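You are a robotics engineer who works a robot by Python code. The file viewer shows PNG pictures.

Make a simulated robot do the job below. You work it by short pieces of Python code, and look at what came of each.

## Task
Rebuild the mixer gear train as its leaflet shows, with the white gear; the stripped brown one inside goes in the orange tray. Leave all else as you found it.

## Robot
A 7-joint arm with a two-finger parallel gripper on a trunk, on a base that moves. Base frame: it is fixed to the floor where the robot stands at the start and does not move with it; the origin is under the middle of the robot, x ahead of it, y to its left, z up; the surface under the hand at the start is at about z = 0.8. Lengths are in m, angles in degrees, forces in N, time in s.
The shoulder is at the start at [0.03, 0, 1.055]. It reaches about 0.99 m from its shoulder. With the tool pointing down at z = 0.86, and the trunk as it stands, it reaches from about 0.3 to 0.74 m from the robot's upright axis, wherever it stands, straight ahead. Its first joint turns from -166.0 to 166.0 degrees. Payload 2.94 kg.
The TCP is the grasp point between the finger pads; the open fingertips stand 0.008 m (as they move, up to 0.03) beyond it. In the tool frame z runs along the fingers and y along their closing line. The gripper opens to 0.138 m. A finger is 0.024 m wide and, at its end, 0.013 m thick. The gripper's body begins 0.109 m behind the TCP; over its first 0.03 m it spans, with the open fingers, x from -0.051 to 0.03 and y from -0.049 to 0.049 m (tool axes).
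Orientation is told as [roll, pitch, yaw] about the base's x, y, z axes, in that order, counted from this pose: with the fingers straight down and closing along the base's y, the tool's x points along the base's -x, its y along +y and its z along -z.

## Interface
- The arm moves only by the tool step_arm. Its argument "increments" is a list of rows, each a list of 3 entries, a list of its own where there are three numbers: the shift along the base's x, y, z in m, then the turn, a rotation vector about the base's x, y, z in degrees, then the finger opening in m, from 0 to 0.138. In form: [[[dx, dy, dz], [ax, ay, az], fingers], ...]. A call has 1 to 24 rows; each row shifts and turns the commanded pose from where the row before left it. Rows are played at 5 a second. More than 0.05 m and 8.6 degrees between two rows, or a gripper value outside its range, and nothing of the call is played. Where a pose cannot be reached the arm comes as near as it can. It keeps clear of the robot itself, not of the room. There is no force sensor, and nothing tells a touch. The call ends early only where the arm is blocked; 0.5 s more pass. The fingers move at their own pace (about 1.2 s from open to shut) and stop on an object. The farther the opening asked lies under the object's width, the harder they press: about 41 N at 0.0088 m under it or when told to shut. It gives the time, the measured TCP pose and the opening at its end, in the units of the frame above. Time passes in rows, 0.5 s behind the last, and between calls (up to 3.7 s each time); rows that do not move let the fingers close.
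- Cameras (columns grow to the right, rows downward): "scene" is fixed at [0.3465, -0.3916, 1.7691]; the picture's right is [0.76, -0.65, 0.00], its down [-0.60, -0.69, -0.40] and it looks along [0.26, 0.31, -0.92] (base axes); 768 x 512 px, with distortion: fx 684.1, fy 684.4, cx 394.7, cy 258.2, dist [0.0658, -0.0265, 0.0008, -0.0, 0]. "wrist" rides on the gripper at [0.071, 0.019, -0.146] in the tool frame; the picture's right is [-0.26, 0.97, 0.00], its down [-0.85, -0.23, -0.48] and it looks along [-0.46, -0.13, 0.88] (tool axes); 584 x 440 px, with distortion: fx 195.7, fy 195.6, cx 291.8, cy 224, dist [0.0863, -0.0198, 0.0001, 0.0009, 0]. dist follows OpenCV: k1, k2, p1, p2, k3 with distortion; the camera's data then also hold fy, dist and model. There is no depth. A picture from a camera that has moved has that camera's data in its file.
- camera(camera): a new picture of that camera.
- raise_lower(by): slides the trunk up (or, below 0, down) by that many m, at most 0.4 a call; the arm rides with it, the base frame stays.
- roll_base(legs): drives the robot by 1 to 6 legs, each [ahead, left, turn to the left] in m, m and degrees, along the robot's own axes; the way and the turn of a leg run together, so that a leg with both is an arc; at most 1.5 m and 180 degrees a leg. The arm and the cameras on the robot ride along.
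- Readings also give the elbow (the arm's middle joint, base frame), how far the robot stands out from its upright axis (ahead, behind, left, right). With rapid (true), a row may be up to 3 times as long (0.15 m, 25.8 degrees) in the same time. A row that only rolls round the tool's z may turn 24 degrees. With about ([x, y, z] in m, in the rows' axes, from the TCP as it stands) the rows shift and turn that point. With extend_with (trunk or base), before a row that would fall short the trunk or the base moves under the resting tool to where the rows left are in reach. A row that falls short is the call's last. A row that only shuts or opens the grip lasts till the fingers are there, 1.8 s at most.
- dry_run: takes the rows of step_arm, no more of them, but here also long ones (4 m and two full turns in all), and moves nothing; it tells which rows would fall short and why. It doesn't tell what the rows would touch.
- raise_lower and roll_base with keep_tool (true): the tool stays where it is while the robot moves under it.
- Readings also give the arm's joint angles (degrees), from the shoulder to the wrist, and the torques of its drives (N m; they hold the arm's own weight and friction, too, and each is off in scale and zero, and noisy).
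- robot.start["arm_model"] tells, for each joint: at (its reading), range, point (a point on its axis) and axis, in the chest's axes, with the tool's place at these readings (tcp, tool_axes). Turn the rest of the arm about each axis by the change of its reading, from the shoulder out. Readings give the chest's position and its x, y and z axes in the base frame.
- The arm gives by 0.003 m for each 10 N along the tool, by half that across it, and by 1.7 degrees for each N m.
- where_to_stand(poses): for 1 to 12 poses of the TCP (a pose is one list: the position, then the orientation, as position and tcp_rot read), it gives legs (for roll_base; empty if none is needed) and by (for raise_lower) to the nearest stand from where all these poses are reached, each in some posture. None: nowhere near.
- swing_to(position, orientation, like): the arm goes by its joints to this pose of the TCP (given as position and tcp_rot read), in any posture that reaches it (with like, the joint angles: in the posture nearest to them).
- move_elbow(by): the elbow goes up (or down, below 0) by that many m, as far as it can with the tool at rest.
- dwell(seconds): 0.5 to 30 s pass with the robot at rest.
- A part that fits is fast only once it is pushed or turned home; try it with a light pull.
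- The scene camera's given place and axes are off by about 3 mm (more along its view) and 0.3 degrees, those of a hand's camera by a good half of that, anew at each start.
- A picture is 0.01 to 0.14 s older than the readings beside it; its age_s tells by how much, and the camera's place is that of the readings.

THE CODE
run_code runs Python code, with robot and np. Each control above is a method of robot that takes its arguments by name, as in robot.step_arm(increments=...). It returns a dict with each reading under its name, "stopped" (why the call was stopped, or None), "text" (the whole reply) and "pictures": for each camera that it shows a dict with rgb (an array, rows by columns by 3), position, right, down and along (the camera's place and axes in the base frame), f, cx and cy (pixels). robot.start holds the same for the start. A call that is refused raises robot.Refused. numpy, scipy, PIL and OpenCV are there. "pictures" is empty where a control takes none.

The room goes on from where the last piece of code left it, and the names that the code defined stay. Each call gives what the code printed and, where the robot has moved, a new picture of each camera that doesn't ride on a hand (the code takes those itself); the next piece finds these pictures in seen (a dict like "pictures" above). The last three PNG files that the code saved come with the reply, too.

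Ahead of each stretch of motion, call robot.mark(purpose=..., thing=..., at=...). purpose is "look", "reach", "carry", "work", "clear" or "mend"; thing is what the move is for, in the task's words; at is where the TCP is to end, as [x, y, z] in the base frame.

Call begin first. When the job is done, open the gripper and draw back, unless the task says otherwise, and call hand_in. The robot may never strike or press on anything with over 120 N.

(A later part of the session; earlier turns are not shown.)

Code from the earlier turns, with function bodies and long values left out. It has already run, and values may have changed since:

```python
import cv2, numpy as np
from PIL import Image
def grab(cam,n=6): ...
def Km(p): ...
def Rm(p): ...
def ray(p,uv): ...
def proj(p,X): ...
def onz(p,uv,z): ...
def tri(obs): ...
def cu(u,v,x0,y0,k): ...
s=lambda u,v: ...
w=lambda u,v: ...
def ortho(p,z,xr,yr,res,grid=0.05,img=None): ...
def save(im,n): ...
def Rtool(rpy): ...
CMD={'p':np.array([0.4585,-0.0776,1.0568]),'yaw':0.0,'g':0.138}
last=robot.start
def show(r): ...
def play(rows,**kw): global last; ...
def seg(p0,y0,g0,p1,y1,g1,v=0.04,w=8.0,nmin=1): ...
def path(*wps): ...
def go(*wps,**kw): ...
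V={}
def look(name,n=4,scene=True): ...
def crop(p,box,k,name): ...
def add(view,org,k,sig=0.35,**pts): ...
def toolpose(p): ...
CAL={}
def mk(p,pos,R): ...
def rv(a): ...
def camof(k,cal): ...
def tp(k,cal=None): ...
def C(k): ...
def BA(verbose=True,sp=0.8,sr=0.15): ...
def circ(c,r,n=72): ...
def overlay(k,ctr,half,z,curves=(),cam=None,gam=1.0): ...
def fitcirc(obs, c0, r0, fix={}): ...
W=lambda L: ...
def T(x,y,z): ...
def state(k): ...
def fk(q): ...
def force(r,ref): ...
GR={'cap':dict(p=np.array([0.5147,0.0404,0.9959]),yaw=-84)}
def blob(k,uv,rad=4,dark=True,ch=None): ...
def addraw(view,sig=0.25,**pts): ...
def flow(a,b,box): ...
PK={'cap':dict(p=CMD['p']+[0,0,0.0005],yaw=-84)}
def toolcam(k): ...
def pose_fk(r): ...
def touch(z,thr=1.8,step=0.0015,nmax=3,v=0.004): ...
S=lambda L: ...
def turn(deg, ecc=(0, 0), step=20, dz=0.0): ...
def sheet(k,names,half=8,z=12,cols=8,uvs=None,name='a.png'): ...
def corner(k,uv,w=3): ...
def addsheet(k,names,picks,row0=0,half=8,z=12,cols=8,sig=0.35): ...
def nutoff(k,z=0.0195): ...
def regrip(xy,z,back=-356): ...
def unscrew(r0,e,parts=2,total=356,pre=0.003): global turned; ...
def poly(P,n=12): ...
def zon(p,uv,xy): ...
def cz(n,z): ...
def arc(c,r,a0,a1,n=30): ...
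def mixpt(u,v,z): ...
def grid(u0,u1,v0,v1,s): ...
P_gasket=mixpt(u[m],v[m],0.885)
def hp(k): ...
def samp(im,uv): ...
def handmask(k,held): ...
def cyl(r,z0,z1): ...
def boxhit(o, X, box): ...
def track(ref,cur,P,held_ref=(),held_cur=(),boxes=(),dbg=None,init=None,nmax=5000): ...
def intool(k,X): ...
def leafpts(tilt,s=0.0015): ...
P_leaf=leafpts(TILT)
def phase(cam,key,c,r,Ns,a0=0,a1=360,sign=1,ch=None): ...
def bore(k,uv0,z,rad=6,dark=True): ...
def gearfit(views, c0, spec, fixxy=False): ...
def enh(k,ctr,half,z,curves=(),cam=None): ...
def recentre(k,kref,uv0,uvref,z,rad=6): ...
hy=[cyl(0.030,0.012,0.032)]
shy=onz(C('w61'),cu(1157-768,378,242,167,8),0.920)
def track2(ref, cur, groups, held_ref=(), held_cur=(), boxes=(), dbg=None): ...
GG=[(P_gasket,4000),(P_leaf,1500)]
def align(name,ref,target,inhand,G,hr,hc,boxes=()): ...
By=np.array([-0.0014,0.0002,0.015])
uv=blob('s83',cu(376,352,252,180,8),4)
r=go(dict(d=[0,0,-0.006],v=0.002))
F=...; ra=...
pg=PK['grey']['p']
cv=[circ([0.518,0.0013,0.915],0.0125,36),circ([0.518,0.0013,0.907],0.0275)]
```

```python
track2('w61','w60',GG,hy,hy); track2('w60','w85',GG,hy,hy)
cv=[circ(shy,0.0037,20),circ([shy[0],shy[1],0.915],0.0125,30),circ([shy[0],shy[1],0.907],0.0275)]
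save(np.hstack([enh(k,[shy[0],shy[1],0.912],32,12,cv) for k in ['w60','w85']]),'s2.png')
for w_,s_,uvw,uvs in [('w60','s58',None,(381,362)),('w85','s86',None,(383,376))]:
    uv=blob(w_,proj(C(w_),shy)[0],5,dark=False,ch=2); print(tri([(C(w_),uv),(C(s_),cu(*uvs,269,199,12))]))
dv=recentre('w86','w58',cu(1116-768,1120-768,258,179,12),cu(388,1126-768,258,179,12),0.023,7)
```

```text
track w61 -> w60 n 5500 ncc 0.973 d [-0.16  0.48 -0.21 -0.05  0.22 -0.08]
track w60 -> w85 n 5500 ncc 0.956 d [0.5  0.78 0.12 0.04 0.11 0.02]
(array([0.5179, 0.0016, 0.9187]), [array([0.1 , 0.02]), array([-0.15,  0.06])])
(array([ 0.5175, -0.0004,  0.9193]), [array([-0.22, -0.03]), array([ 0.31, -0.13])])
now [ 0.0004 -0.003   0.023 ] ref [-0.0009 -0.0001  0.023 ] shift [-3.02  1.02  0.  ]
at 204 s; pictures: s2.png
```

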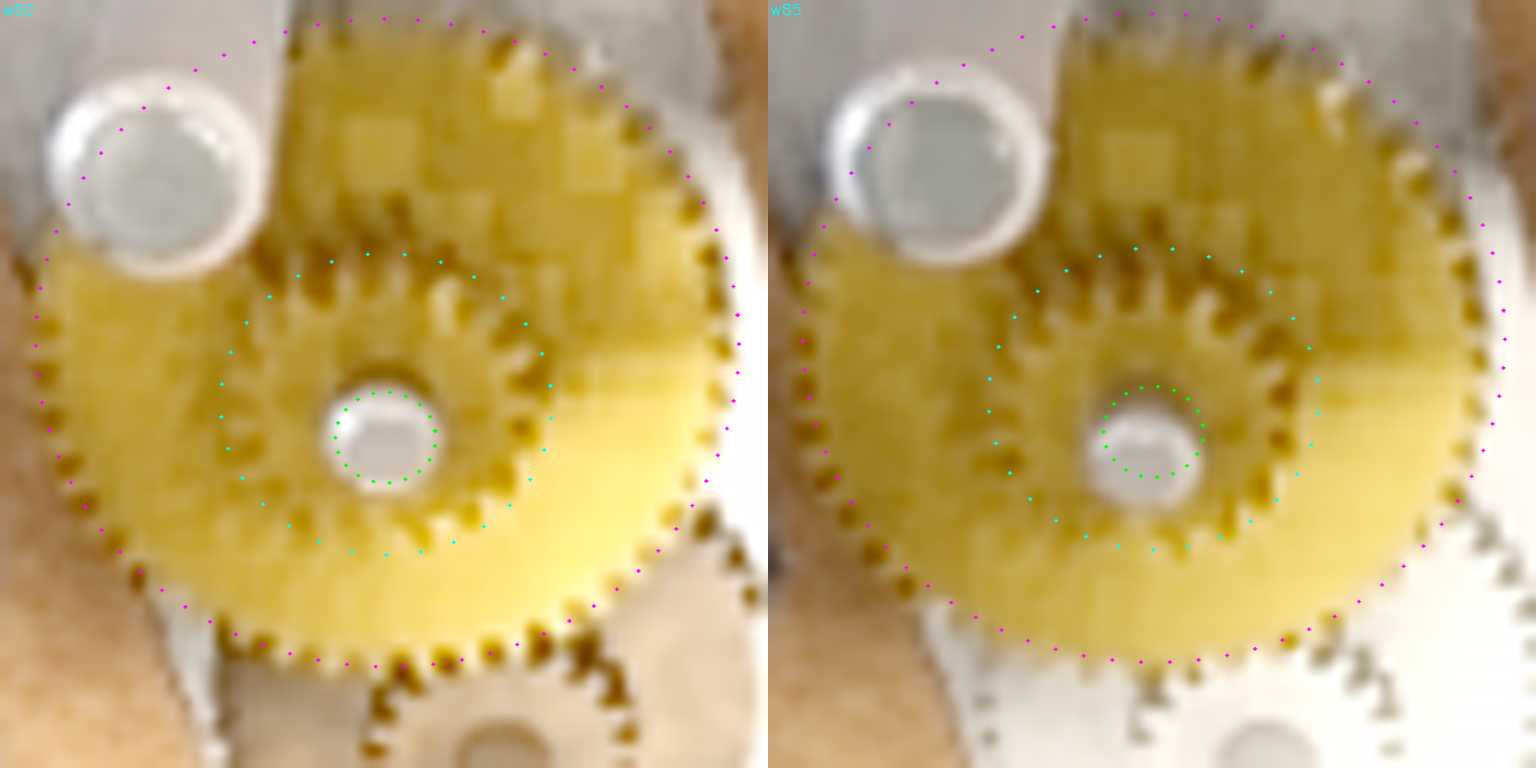

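```python
import inspect
print(CMD, dv)
print([k for k in V if k[0]=='w'][-12:], [k for k in V if k[0]=='s'][-5:])
print(GR, PK)
k=[k for k in V if k[0]=='w' and k!='wx'][-1]
save(np.array(Image.fromarray(V[k]['rgb']).resize((1168,880),Image.BICUBIC)),'a.png')
ks=[k for k in V if k[0]=='s'][-1]
save(np.array(Image.fromarray(V[ks]['rgb']).resize((1536,1024),Image.BICUBIC)),'b.png')
print(k,ks)
```

```text
{'p': array([0.445 , 0.179 , 0.8298]), 'yaw': -83.8, 'g': 0.074} [-0.003  0.001  0.   ]
['w75', 'w76', 'w77', 'w78', 'w79', 'w80', 'w81', 'w82', 'w83', 'w84', 'w85', 'w86'] ['s82', 's83', 's84', 's85', 's86']
{'cap': {'p': array([0.5147, 0.0404, 0.9959]), 'yaw': -84}, 'disc': {'p': array([0.5162, 0.0404, 0.9808]), 'yaw': -84}, 'ring': {'p': array([0.5153, 0.0416, 0.963 ]), 'yaw': -84}, 'nutN': {'p': array([ 0.486 , -0.0657,  0.965 ]), 'yaw': -84}, 'nutN_free': {'p': array([ 0.4875, -0.0662,  0.9723]), 'yaw': -2.0000000000001137}, 'nutF_free': {'p': array([ 0.5637, -0.0582,  0.971 ]), 'yaw': 184.0}, 'cover': {'p': array([ 0.5214, -0.0188,  0.9625]), 'yaw': 6.2}, 'grey': {'p': array([0.5148, 0.0415, 0.9392]), 'yaw': -83.8}, 'yellow': {'p': array([0.5181, 0.0018, 0.929 ]), 'yaw': -83.8}, 'brown': {'p': array([ 0.5236, -0.0351,  0.9202]), 'yaw': -83.8}} {'cap': {'p': array([0.476 , 0.3158, 0.8334]), 'yaw': -84}, 'disc': {'p': array([0.535 , 0.275 , 0.8477]), 'yaw': -84}, 'ring': {'p': array([0.44  , 0.25  , 0.8305]), 'yaw': -84}, 'nutN': {'p': array([ 0.52  , -0.265 ,  0.8333]), 'yaw': -84}, 'nutF': {'p': array([ 0.585 , -0.26  ,  0.8333]), 'yaw': 96}, 'cover': {'p': array([0.712 , 0.068 , 0.8855]), 'yaw': -81}, 'grey': {'p': array([0.445 , 0.178 , 0.8288]), 'yaw': -83.8}, 'yellow': {'p': array([0.528 , 0.172 , 0.8295]), 'yaw': -83.8}}
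w86 s86
at 204 s; pictures: a.png, b.png
```

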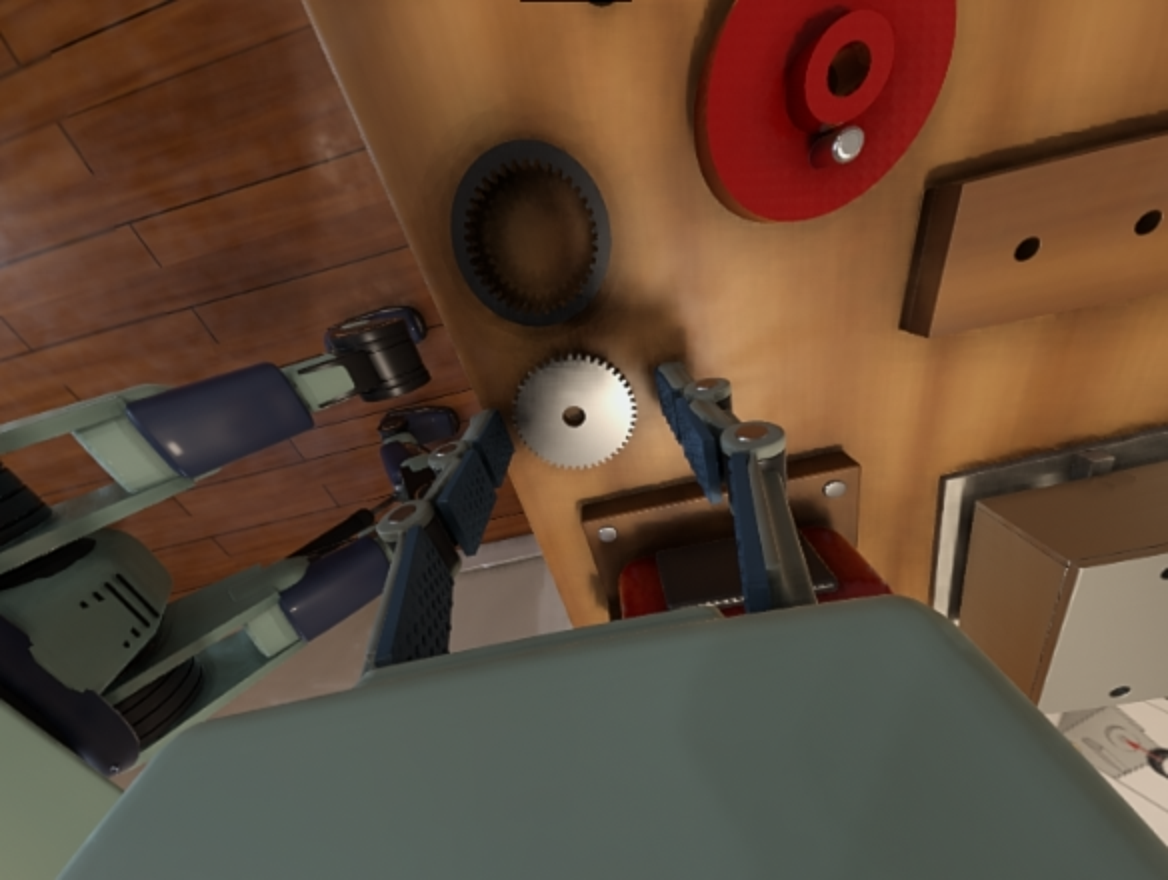

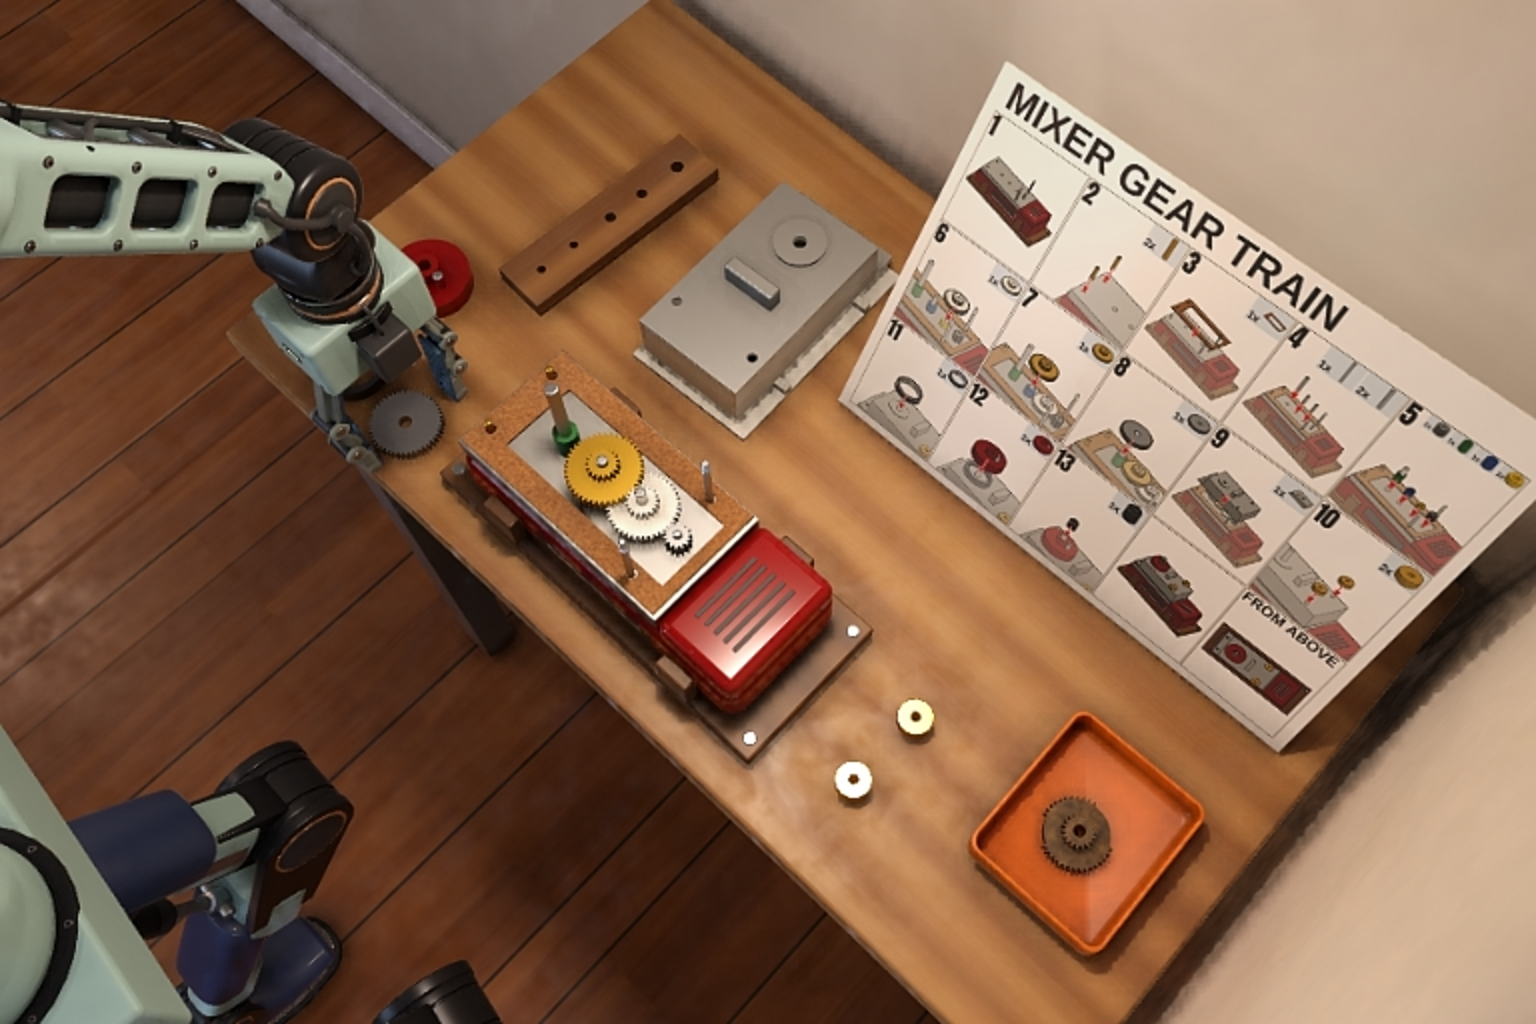

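```python
robot.mark(purpose='reach',thing='grey gear',at=[float(x) for x in CMD['p']+dv])
go(dict(d=dv,g=0.066),dict(g=0.0))
look('87',n=5)
print(last['finger_gap'], pose_fk(last))
b=bore('w87',(289.9,208.4),0.023,7); print('bore',b, blob('w87',(289.9,208.4),7))
for k in ['w54','w55','w56','w57']: print(k,V[k]['gap'],V[k]['cmd'],blob(k,(289.9,208.4),7)); 
def z8(k,box=(242,167,338,263),z=8): 
    return np.array(Image.fromarray(V[k]['rgb']).crop(box).resize(((box[2]-box[0])*z,(box[3]-box[1])*z),Image.BICUBIC))
save(np.hstack([z8('w87'),z8('w57')]),'a.png')
```

```text
t 204.7 pos [0.4422, 0.1798, 0.8301] rot [0.1, 0.0, -83.9] gap 0.0529 stopped None | cmd [0.442  0.18   0.8298] -83.8 0.0 | d(mm) [ 0.2 -0.2  0.3]
   q [-26.3, 29.0, -3.5, 112.3, 2.9, 38.7, 104.9] tau [0.66, -13.75, 0.33, -8.45, 0.23, 0.01, -0.14]
0.0529 [0.4433 0.1794 0.83  ]
bore [-0.0015  0.0001  0.023 ] [290.2663 209.2769]
w54 0.0528 {'p': array([0.5148, 0.0415, 0.9392]), 'yaw': -83.8, 'g': 0.0} [288.4669 205.2857]
w55 0.0528 {'p': array([0.5148, 0.0415, 0.9502]), 'yaw': -83.8, 'g': 0.0} [288.1662 205.6487]
w56 0.0528 {'p': array([0.5144, 0.0411, 0.9932]), 'yaw': -83.8, 'g': 0.0} [288.274  209.5817]
w57 0.0528 {'p': array([0.5144, 0.0411, 1.0062]), 'yaw': -83.8, 'g': 0.0} [289.7603 208.5951]
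at 205 s; pictures: scene, a.png
```

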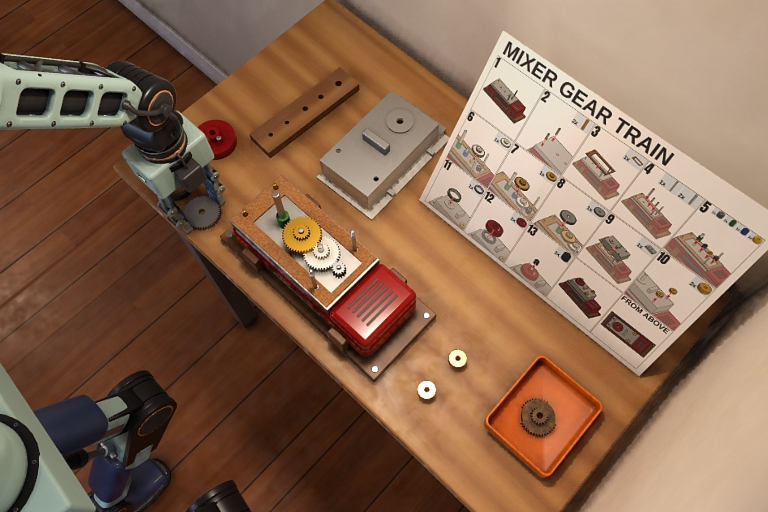

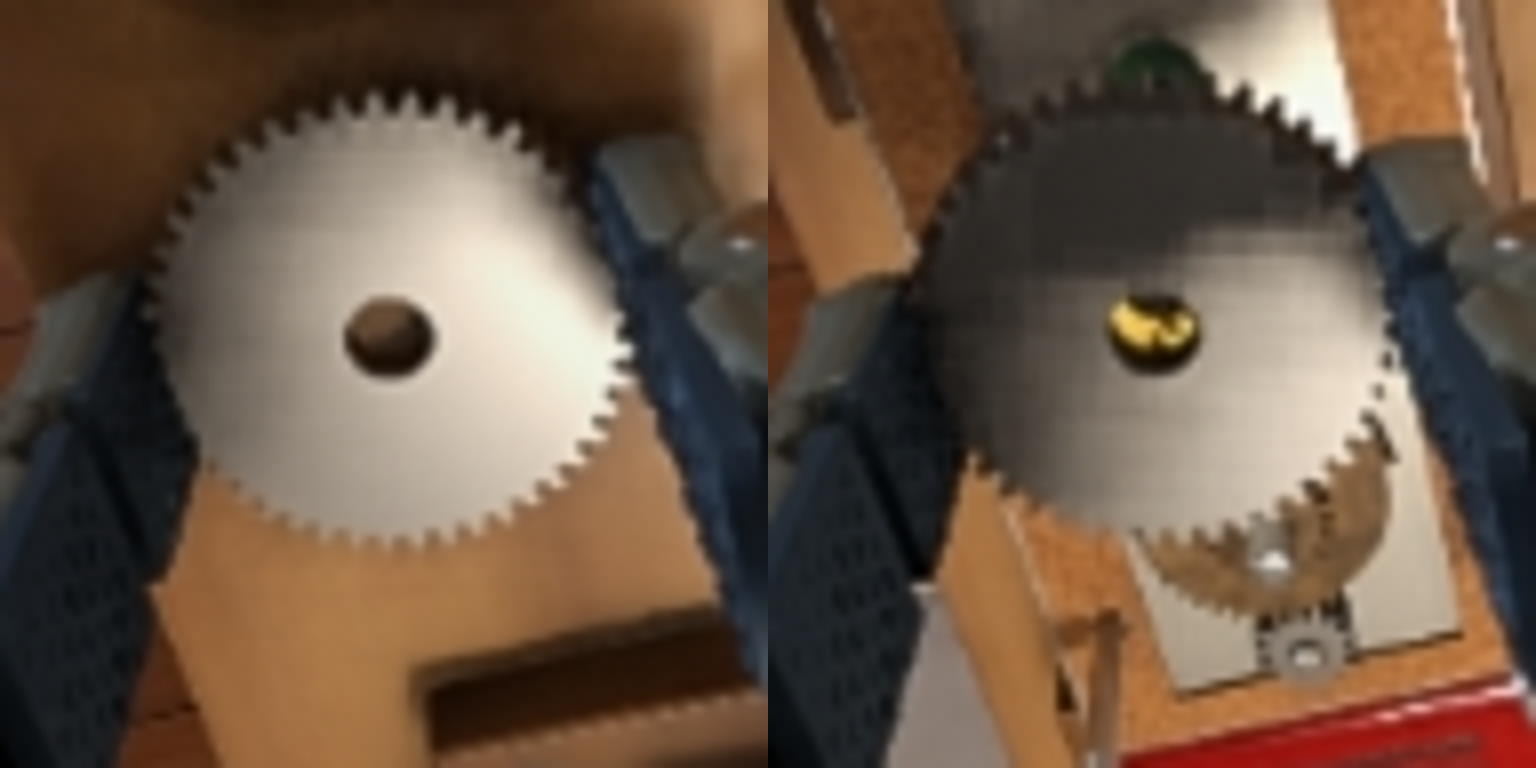

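```python
robot.mark(purpose='carry',thing='grey gear',at=[0.5145,0.0412,0.9392])
go(dict(p=[0.443,0.179,0.86],v=0.02),dict(p=[0.452,0.165,0.95]),dict(p=[0.482,0.10,1.014]),dict(p=[0.5142,0.0409,1.016]),dict(p=[0.5142,0.0409,1.0075],v=0.01))
hg=[cyl(0.030,0.012,0.034)]
shaftL=np.array([0.514,0.0403,0.970])
print('ref',intool('w57',shaftL),intool('w56',shaftL))
dv,s_=align('88','w57',shaftL,(-0.0015,0.0001),GG,hg,hg)
save(np.hstack([z8('w88'),z8('w57')]),'a.png')
save(np.hstack([overlay('s88',shaftL,48,8,[circ(shaftL,0.0045,24)]),overlay('s57',shaftL,48,8,[circ(shaftL,0.0045,24)])]),'b.png')
```

```text
t 207.3 pos [0.514, 0.0412, 1.0059] rot [0.1, 0.0, -83.9] gap 0.0529 stopped None | cmd [0.5142 0.0409 1.0075] -83.8 0.0 | d(mm) [-0.2  0.3 -1.6]
   q [-12.6, 19.5, -9.9, 93.7, 3.7, 67.1, 85.7] tau [0.11, -13.73, -0.57, -12.56, 0.06, -0.06, -0.05]
ref [0.0002 0.0004 0.0383] [-0.0007 -0.0007  0.0244]
track w57 -> w88 n 5500 ncc 0.969 d [-0.82 -1.12  0.68  0.12  0.08 -0.02]
   target in tool [-0.0006 -0.0005  0.0376] -> shift [-0.66  0.86  0.  ] tcp [0.5146 0.0408 1.0076]
s88 crop org (227, 145) zoom 8
s57 crop org (227, 145) zoom 8
at 207 s; pictures: scene, a.png, b.png
```

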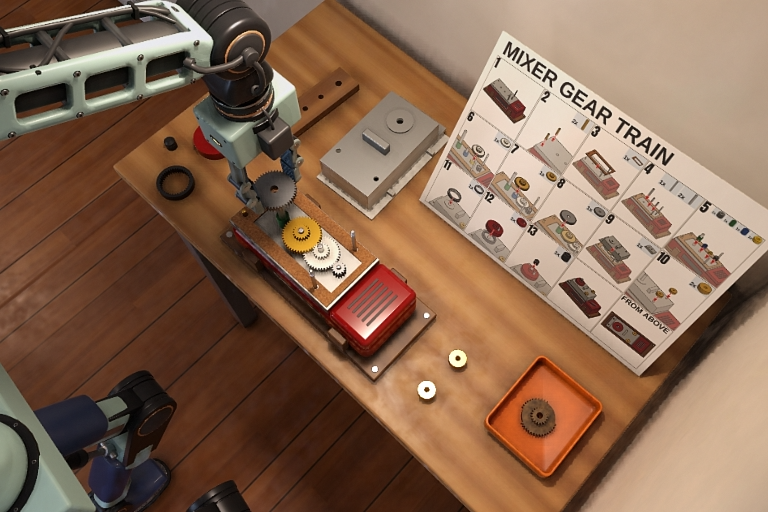

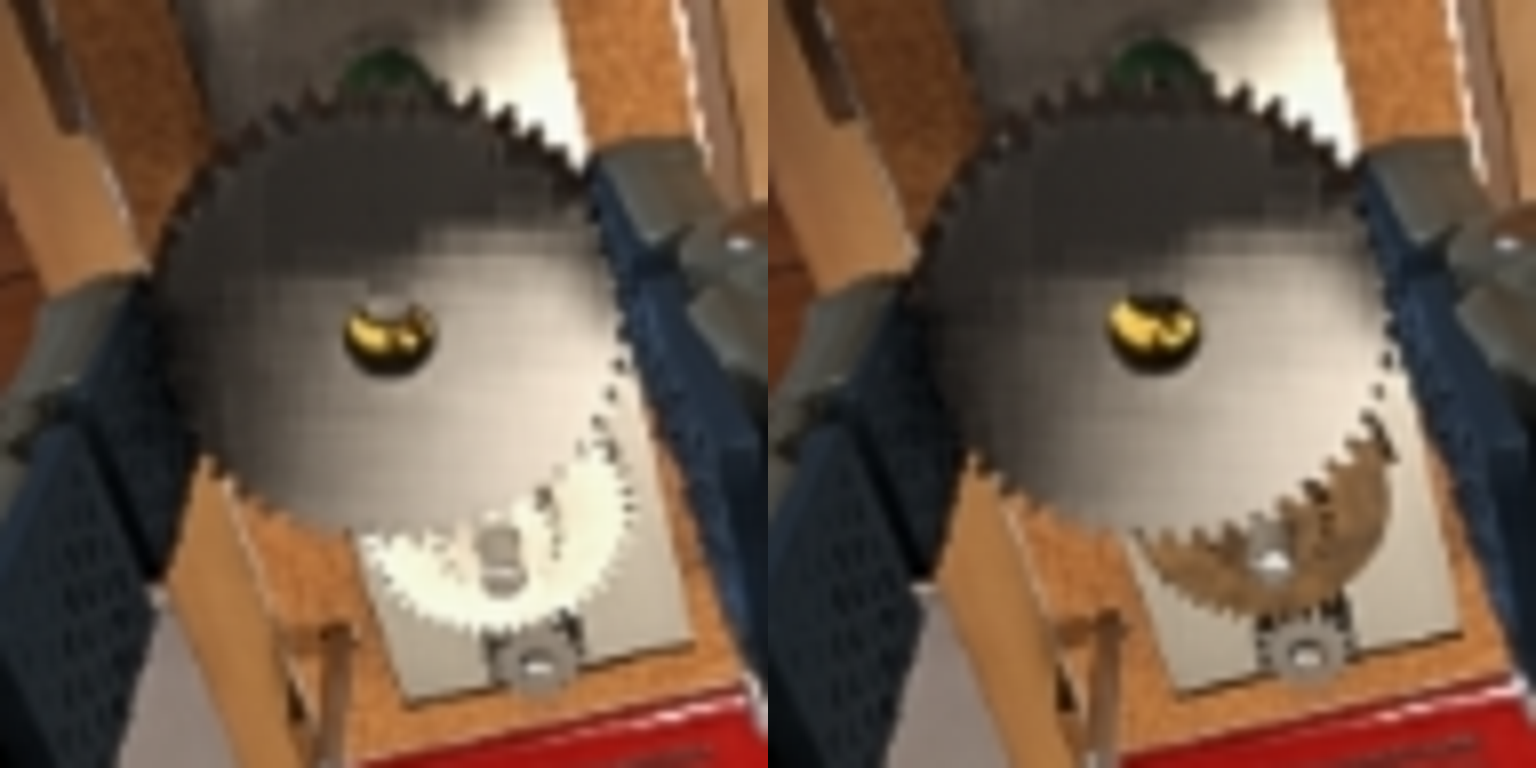

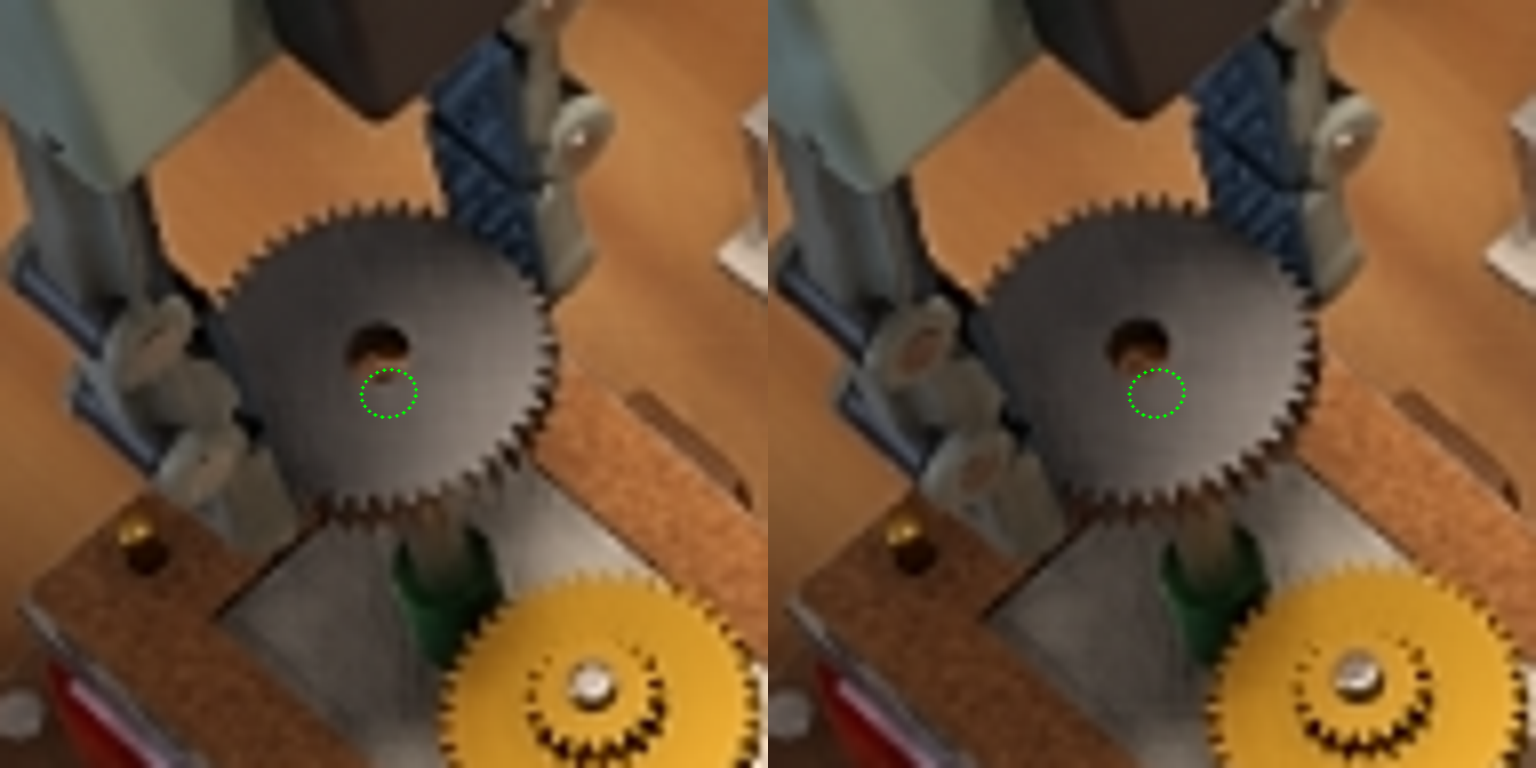

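```python
go(dict(d=dv+[0,0,-0.003],v=0.004))
ra=last
r=go(dict(d=[0,0,-0.006],v=0.003)); force(r,ra)
dv,s_=align('89','w57',shaftL,(-0.0013,0.0001),GG,hg,hg)
save(np.hstack([z8('w89'),z8('w56')]),'a.png')
save(np.hstack([overlay('s89',shaftL,48,8,[circ(shaftL,0.0045,24)]),overlay('s56',shaftL,48,8,[circ(shaftL,0.0045,24)])]),'b.png')
```

```text
t 207.9 pos [0.5141, 0.0438, 1.0032] rot [0.1, 0.0, -83.9] gap 0.0529 stopped None | cmd [0.5135 0.0418 1.0045] -83.8 0.0 | d(mm) [ 0.6  2.  -1.3]
   q [-12.7, 19.5, -9.9, 94.1, 3.7, 66.6, 85.8] tau [-0.06, -14.27, -0.12, -12.43, 0.09, -0.12, 0.03]
t 208.5 pos [0.5138, 0.0418, 1.0016] rot [0.3, 0.0, -83.9] gap 0.0529 stopped None | cmd [0.5135 0.0418 0.9985] -83.8 0.0 | d(mm) [0.3 0.  3.1]
   q [-12.8, 19.5, -9.9, 94.5, 3.6, 66.1, 85.9] tau [0.34, -10.3, -0.14, -8.56, 0.08, -0.25, -0.04]
   force by hand on thing ~ [-1.4 -0.7 -8.7] tau7 -0.07
track w57 -> w89 n 5500 ncc 0.965 d [ 0.27 -1.97  0.81  0.11 -0.05 -0.01]
   target in tool [-0.0021  0.0007  0.033 ] -> shift [ 0.69 -0.75  0.  ] tcp [0.5131 0.0423 1.003 ]
s89 crop org (227, 145) zoom 8
s56 crop org (227, 145) zoom 8
at 209 s; pictures: scene, a.png, b.png
```

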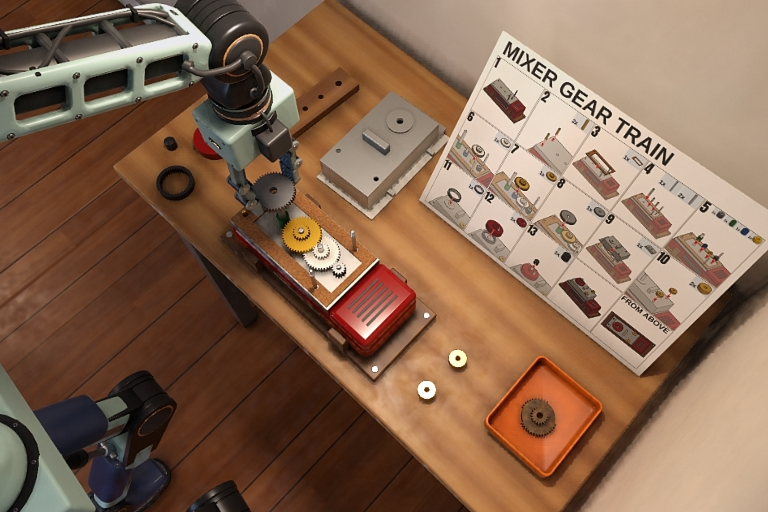

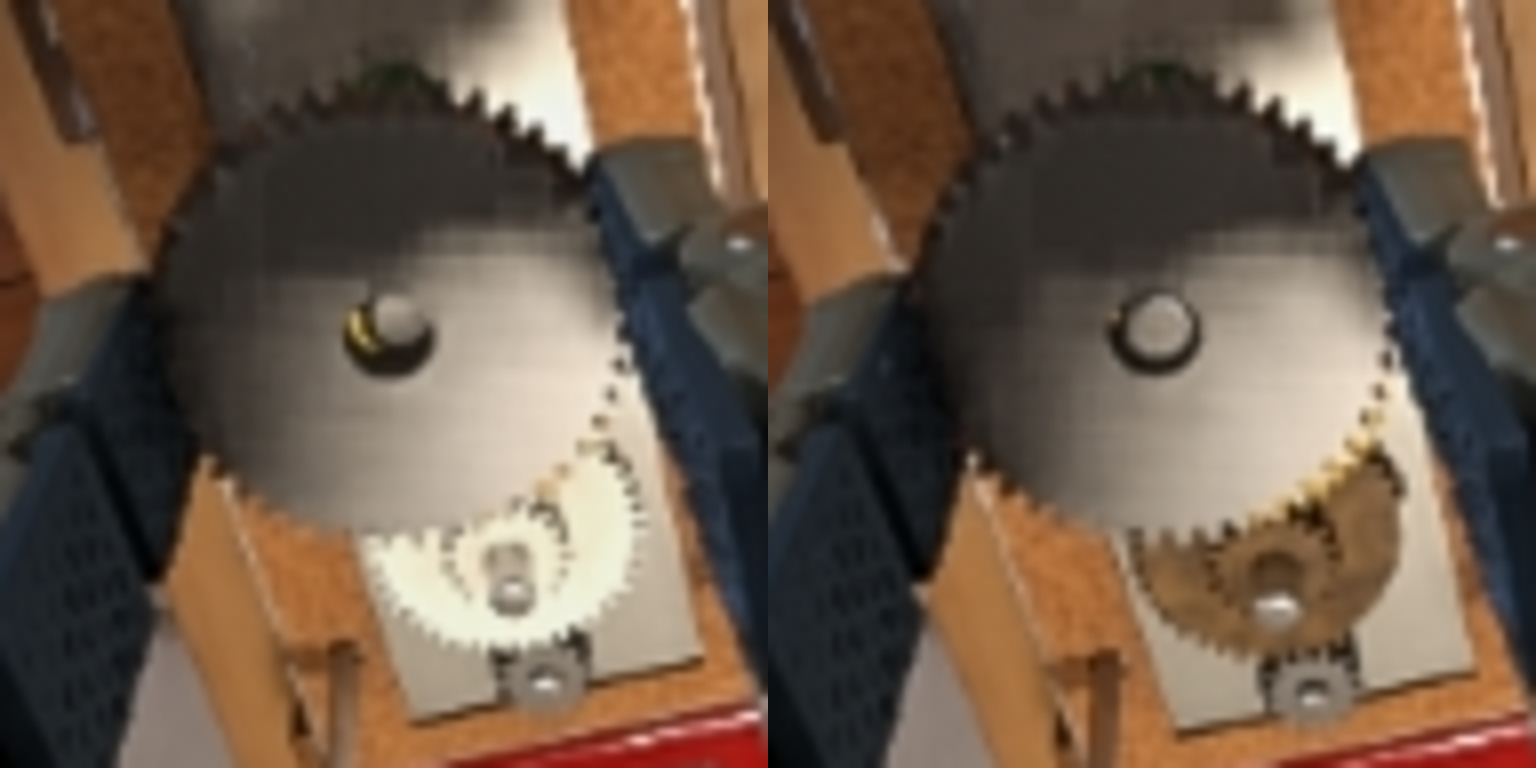

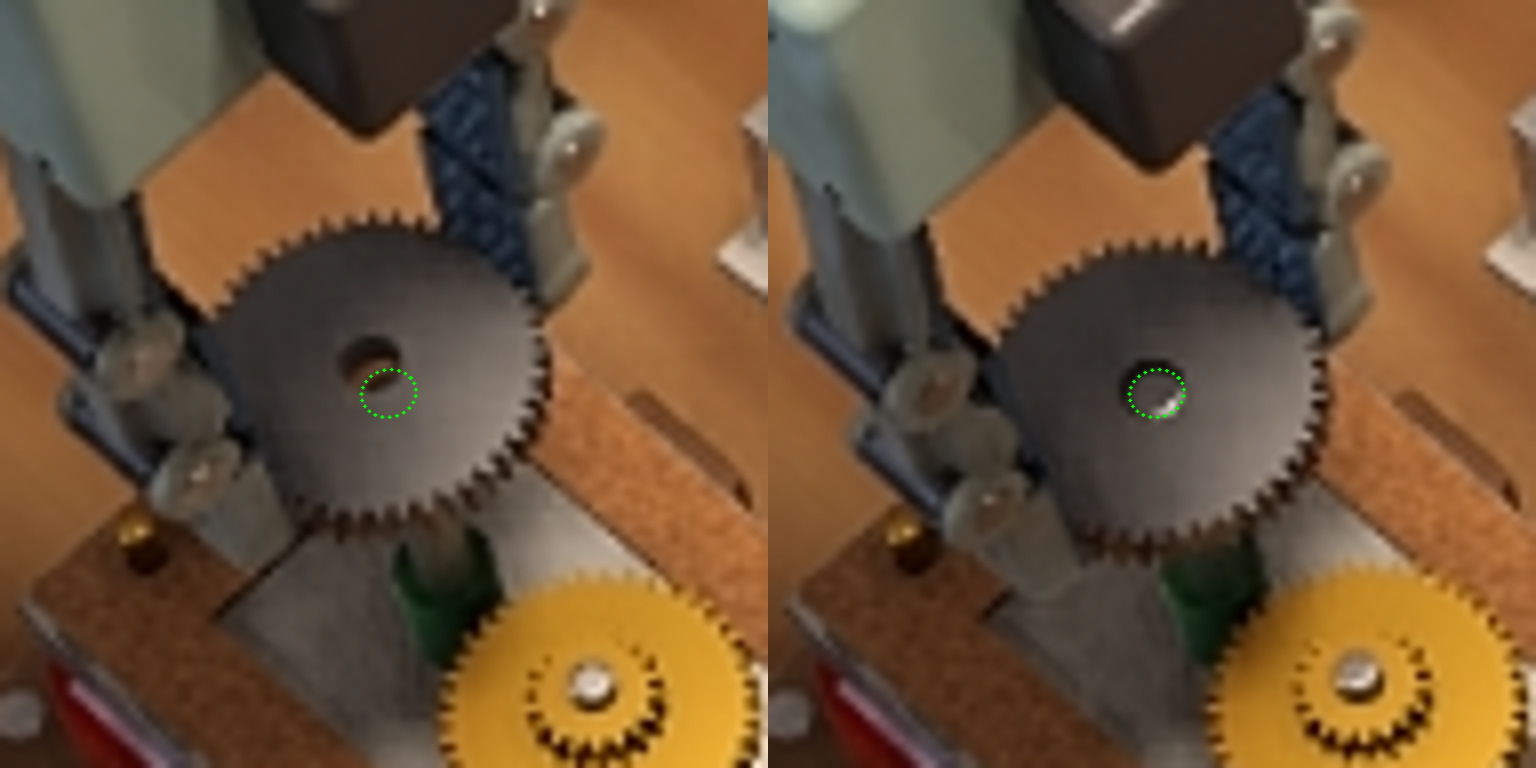

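```python
tc=toolcam('w89')
for z in (0.030,0.031,0.032): print('shaft',onz(tc,cu(399,315,242,167,8),z),'bore',onz(tc,cu(389,337,242,167,8),z-0.008))
print('w56 shaft',onz(tc,cu(1160-768,326,242,167,8),0.023),'bore',onz(tc,cu(1154-768,332,242,167,8),0.023))
def z16(k,box=(274,193,306,225),z=24,g=1.0): 
    im=np.clip(V[k]['f32'],0,255).astype(np.uint8) if V[k]['f32'].max()>2 else (V[k]['f32']*255).astype(np.uint8)
    return np.array(Image.fromarray(im).crop(box).resize(((box[2]-box[0])*z,(box[3]-box[1])*z),Image.BICUBIC))
save(np.hstack([z16('w89'),z16('w56')]),'a.png')
print(Rtool([0,0,CMD['yaw']]))
```

```text
shaft [-0.0014  0.0013  0.03  ] bore [-0.0004  0.0003  0.022 ]
shaft [-0.0018  0.0011  0.031 ] bore [-0.0009  0.0002  0.023 ]
shaft [-0.0022  0.001   0.032 ] bore [-0.0013  0.      0.024 ]
w56 shaft [0.0004 0.0009 0.023 ] bore [-0.0001 -0.      0.023 ]
[[-0.108   0.9942  0.    ]
 [ 0.9942  0.108   0.    ]
 [ 0.      0.     -1.    ]]
at 209 s; pictures: a.png
```

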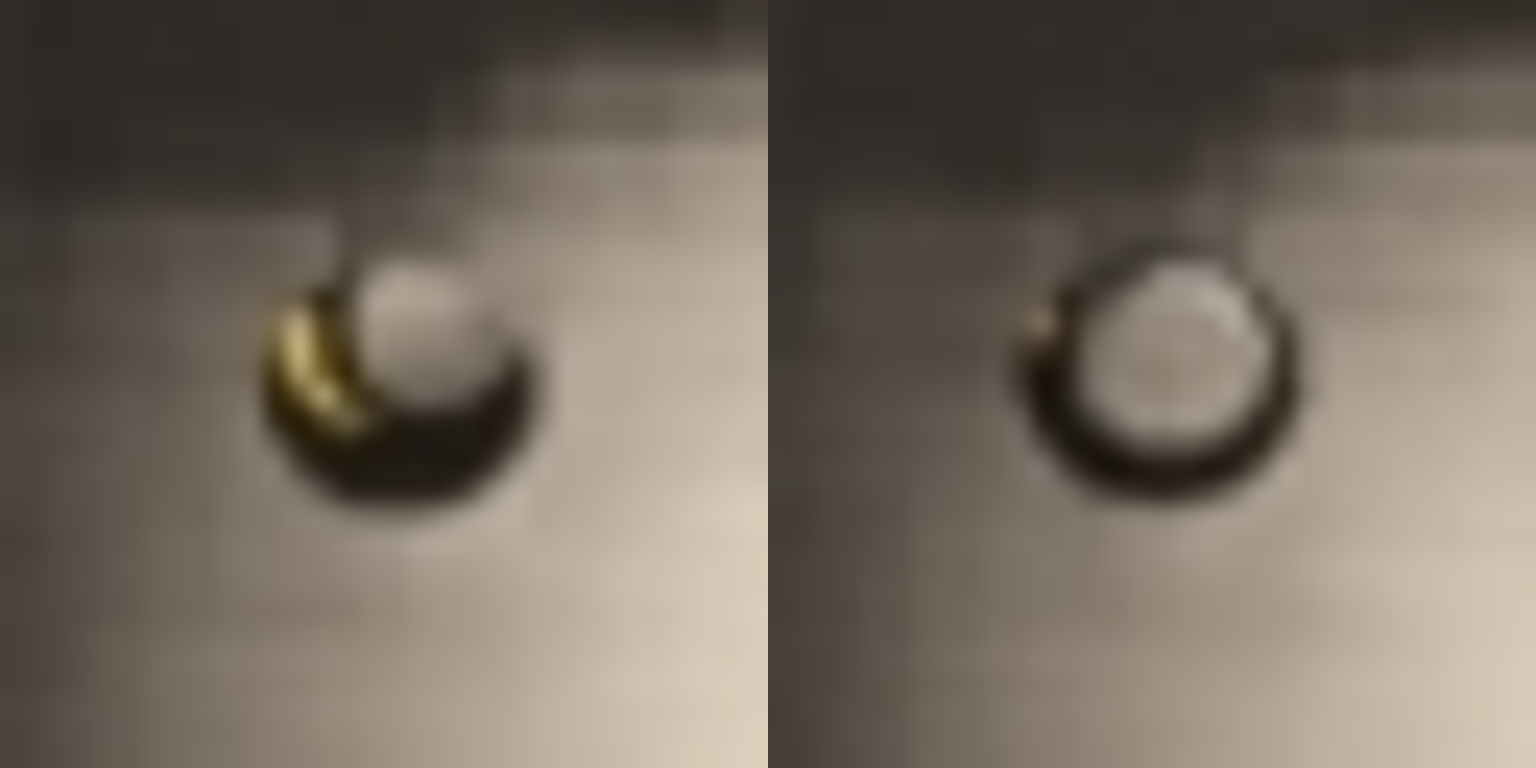

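```python
go(dict(d=[0,0,0.0035]),dict(d=[0.0009,-0.0007,0]))
ra=last
r=go(dict(d=[0,0,-0.004],v=0.002)); F=force(r,ra)
if F[2]>-4:
    r=go(dict(d=[0,0,-0.005],v=0.003)); F=force(r,ra)
dv,s_=align('90','w57',shaftL,(-0.0011,0.0001),GG,hg,hg)
save(np.hstack([z16('w90'),z16('w56')]),'a.png')
save(np.hstack([overlay('s90',shaftL,48,8,[circ(shaftL,0.0045,24)]),overlay('s56',shaftL,48,8,[circ(shaftL,0.0045,24)])]),'b.png')
```

```text
t 209.2 pos [0.5162, 0.0402, 1.0012] rot [-0.1, 0.1, -83.9] gap 0.0529 stopped None | cmd [0.5144 0.0411 1.002 ] -83.8 0.0 | d(mm) [ 1.8 -0.9 -0.8]
   q [-12.6, 19.7, -9.9, 94.1, 3.8, 66.6, 85.6] tau [0.38, -13.75, -0.28, -13.07, 0.1, 0.06, -0.05]
t 209.9 pos [0.5141, 0.0416, 0.9982] rot [0.0, 0.2, -83.9] gap 0.0529 stopped None | cmd [0.5144 0.0411 0.998 ] -83.8 0.0 | d(mm) [-0.3  0.5  0.2]
   q [-12.5, 19.8, -9.9, 94.8, 3.9, 65.7, 85.4] tau [0.19, -13.25, -0.82, -11.72, -0.31, 0.16, -0.05]
   force by hand on thing ~ [-1.7 -0.7 -1.2] tau7 0.0
t 210.6 pos [0.5134, 0.0411, 0.9932] rot [0.0, 0.1, -83.9] gap 0.0529 stopped None | cmd [0.5144 0.0411 0.993 ] -83.8 0.0 | d(mm) [-1.   0.   0.2]
   q [-12.5, 20.1, -9.9, 95.3, 3.9, 65.0, 85.5] tau [0.04, -13.58, -0.54, -11.72, -0.18, 0.0, 0.01]
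   force by hand on thing ~ [-1.8 -0.2 -0.7] tau7 0.06
track w57 -> w90 n 5500 ncc 0.963 d [-0.18 -0.03  0.2   0.19  0.1  -0.09]
   target in tool [-0.0001  0.0002  0.0231] -> shift [-0.02  0.99  0.  ] tcp [0.5139 0.0403 0.9931]
s90 crop org (227, 145) zoom 8
s56 crop org (227, 145) zoom 8
at 211 s; pictures: scene, a.png, b.png
```

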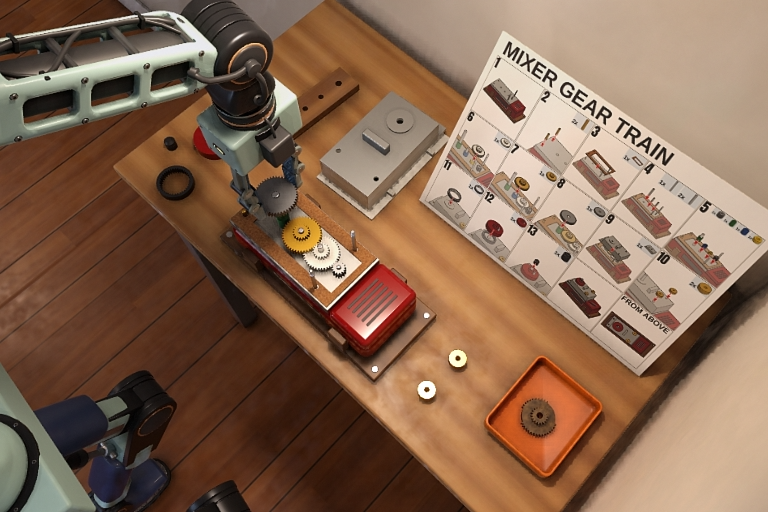

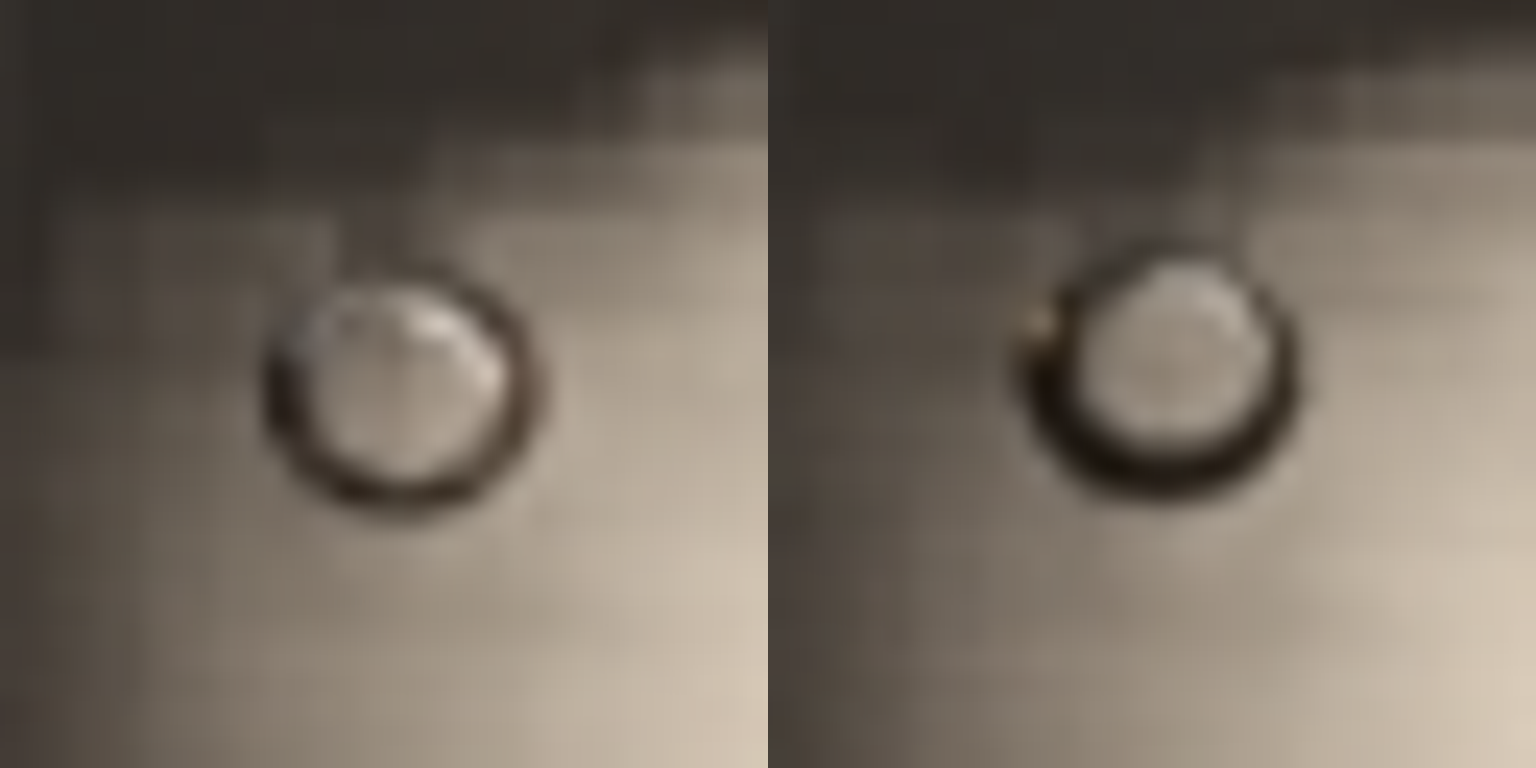

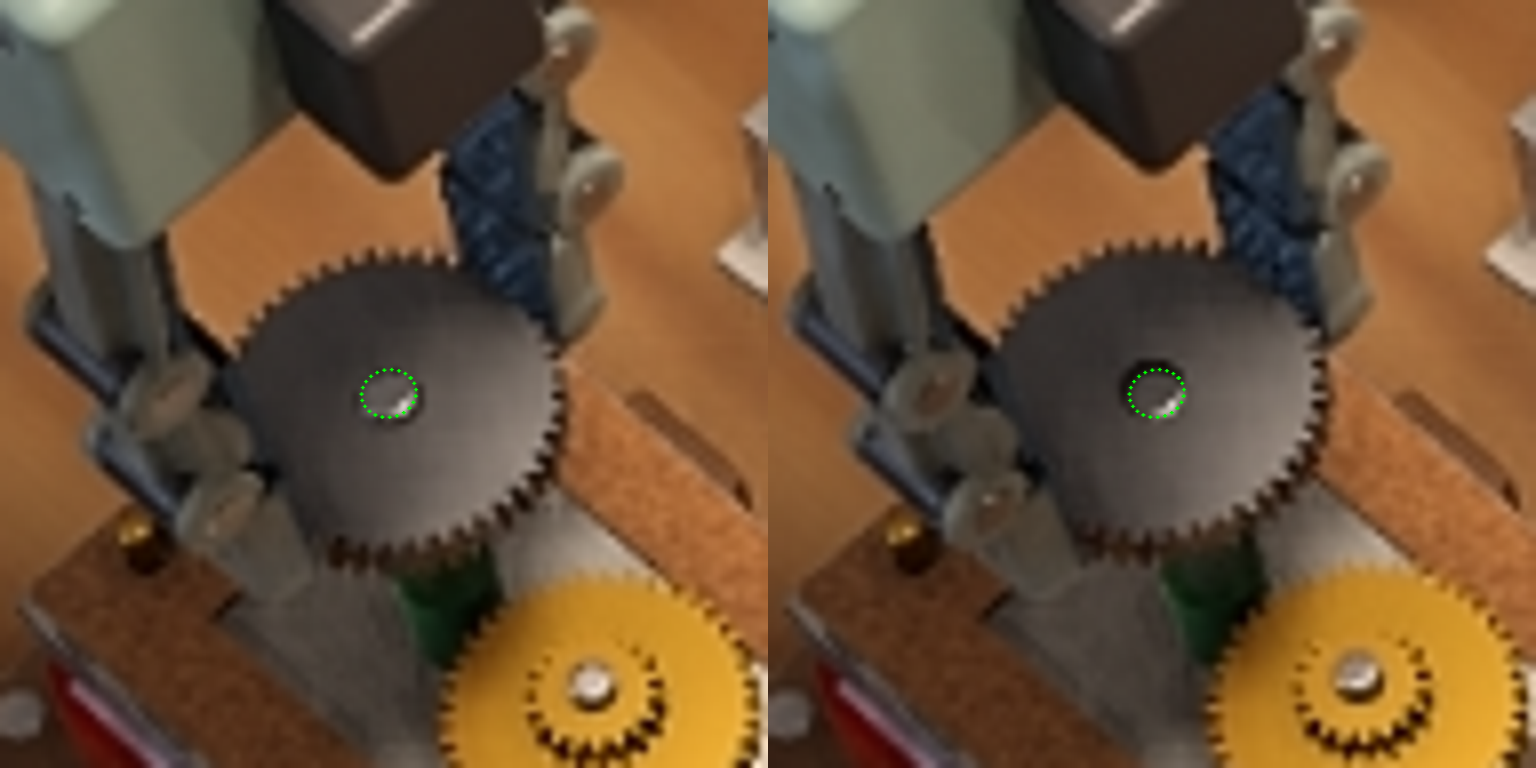

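```python
ra=last
r=go(dict(p=[0.5146,0.0418,0.9502],yaw=-79.8,v=0.012)); force(r,ra)
dv,s_=align('91','w55',[0.514,0.0403,0.927],(-0.0011,0.0001),GG,hg,hg)
print(intool('w55',[0.514,0.0403,0.927]))
save(np.hstack([z8('w91'),z8('w55')]),'a.png')
save(np.hstack([overlay('s91',[0.514,0.0403,0.93],48,8,[circ(shaftL,0.0045,24)]),overlay('s55',[0.514,0.0403,0.93],48,8,[circ(shaftL,0.0045,24)])]),'b.png')
```

```text
t 211.8 pos [0.5148, 0.0411, 0.9508] rot [0.3, 0.0, -80.1] gap 0.0529 stopped None | cmd [0.5146 0.0418 0.9502] -79.8 0.0 | d(mm) [ 0.2 -0.7  0.6]
   q [-12.1, 22.4, -9.0, 99.2, 4.0, 58.4, 81.7] tau [-0.23, -13.58, 0.33, -10.05, 0.58, 0.43, -0.09]
   force by hand on thing ~ [-3.3  1.1  0.1] tau7 -0.1
track w55 -> w91 n 5500 ncc 0.939 d [ 0.68 -2.12  1.18 -0.06 -0.09  0.03]
   target in tool [-0.0003 -0.0004  0.0243] -> shift [-0.6   0.72  0.  ] tcp [0.5142 0.0407 0.9513]
[ 0.0008 -0.0013  0.0243]
s91 crop org (231, 159) zoom 8
s55 crop org (231, 159) zoom 8
at 212 s; pictures: scene, a.png, b.png
```

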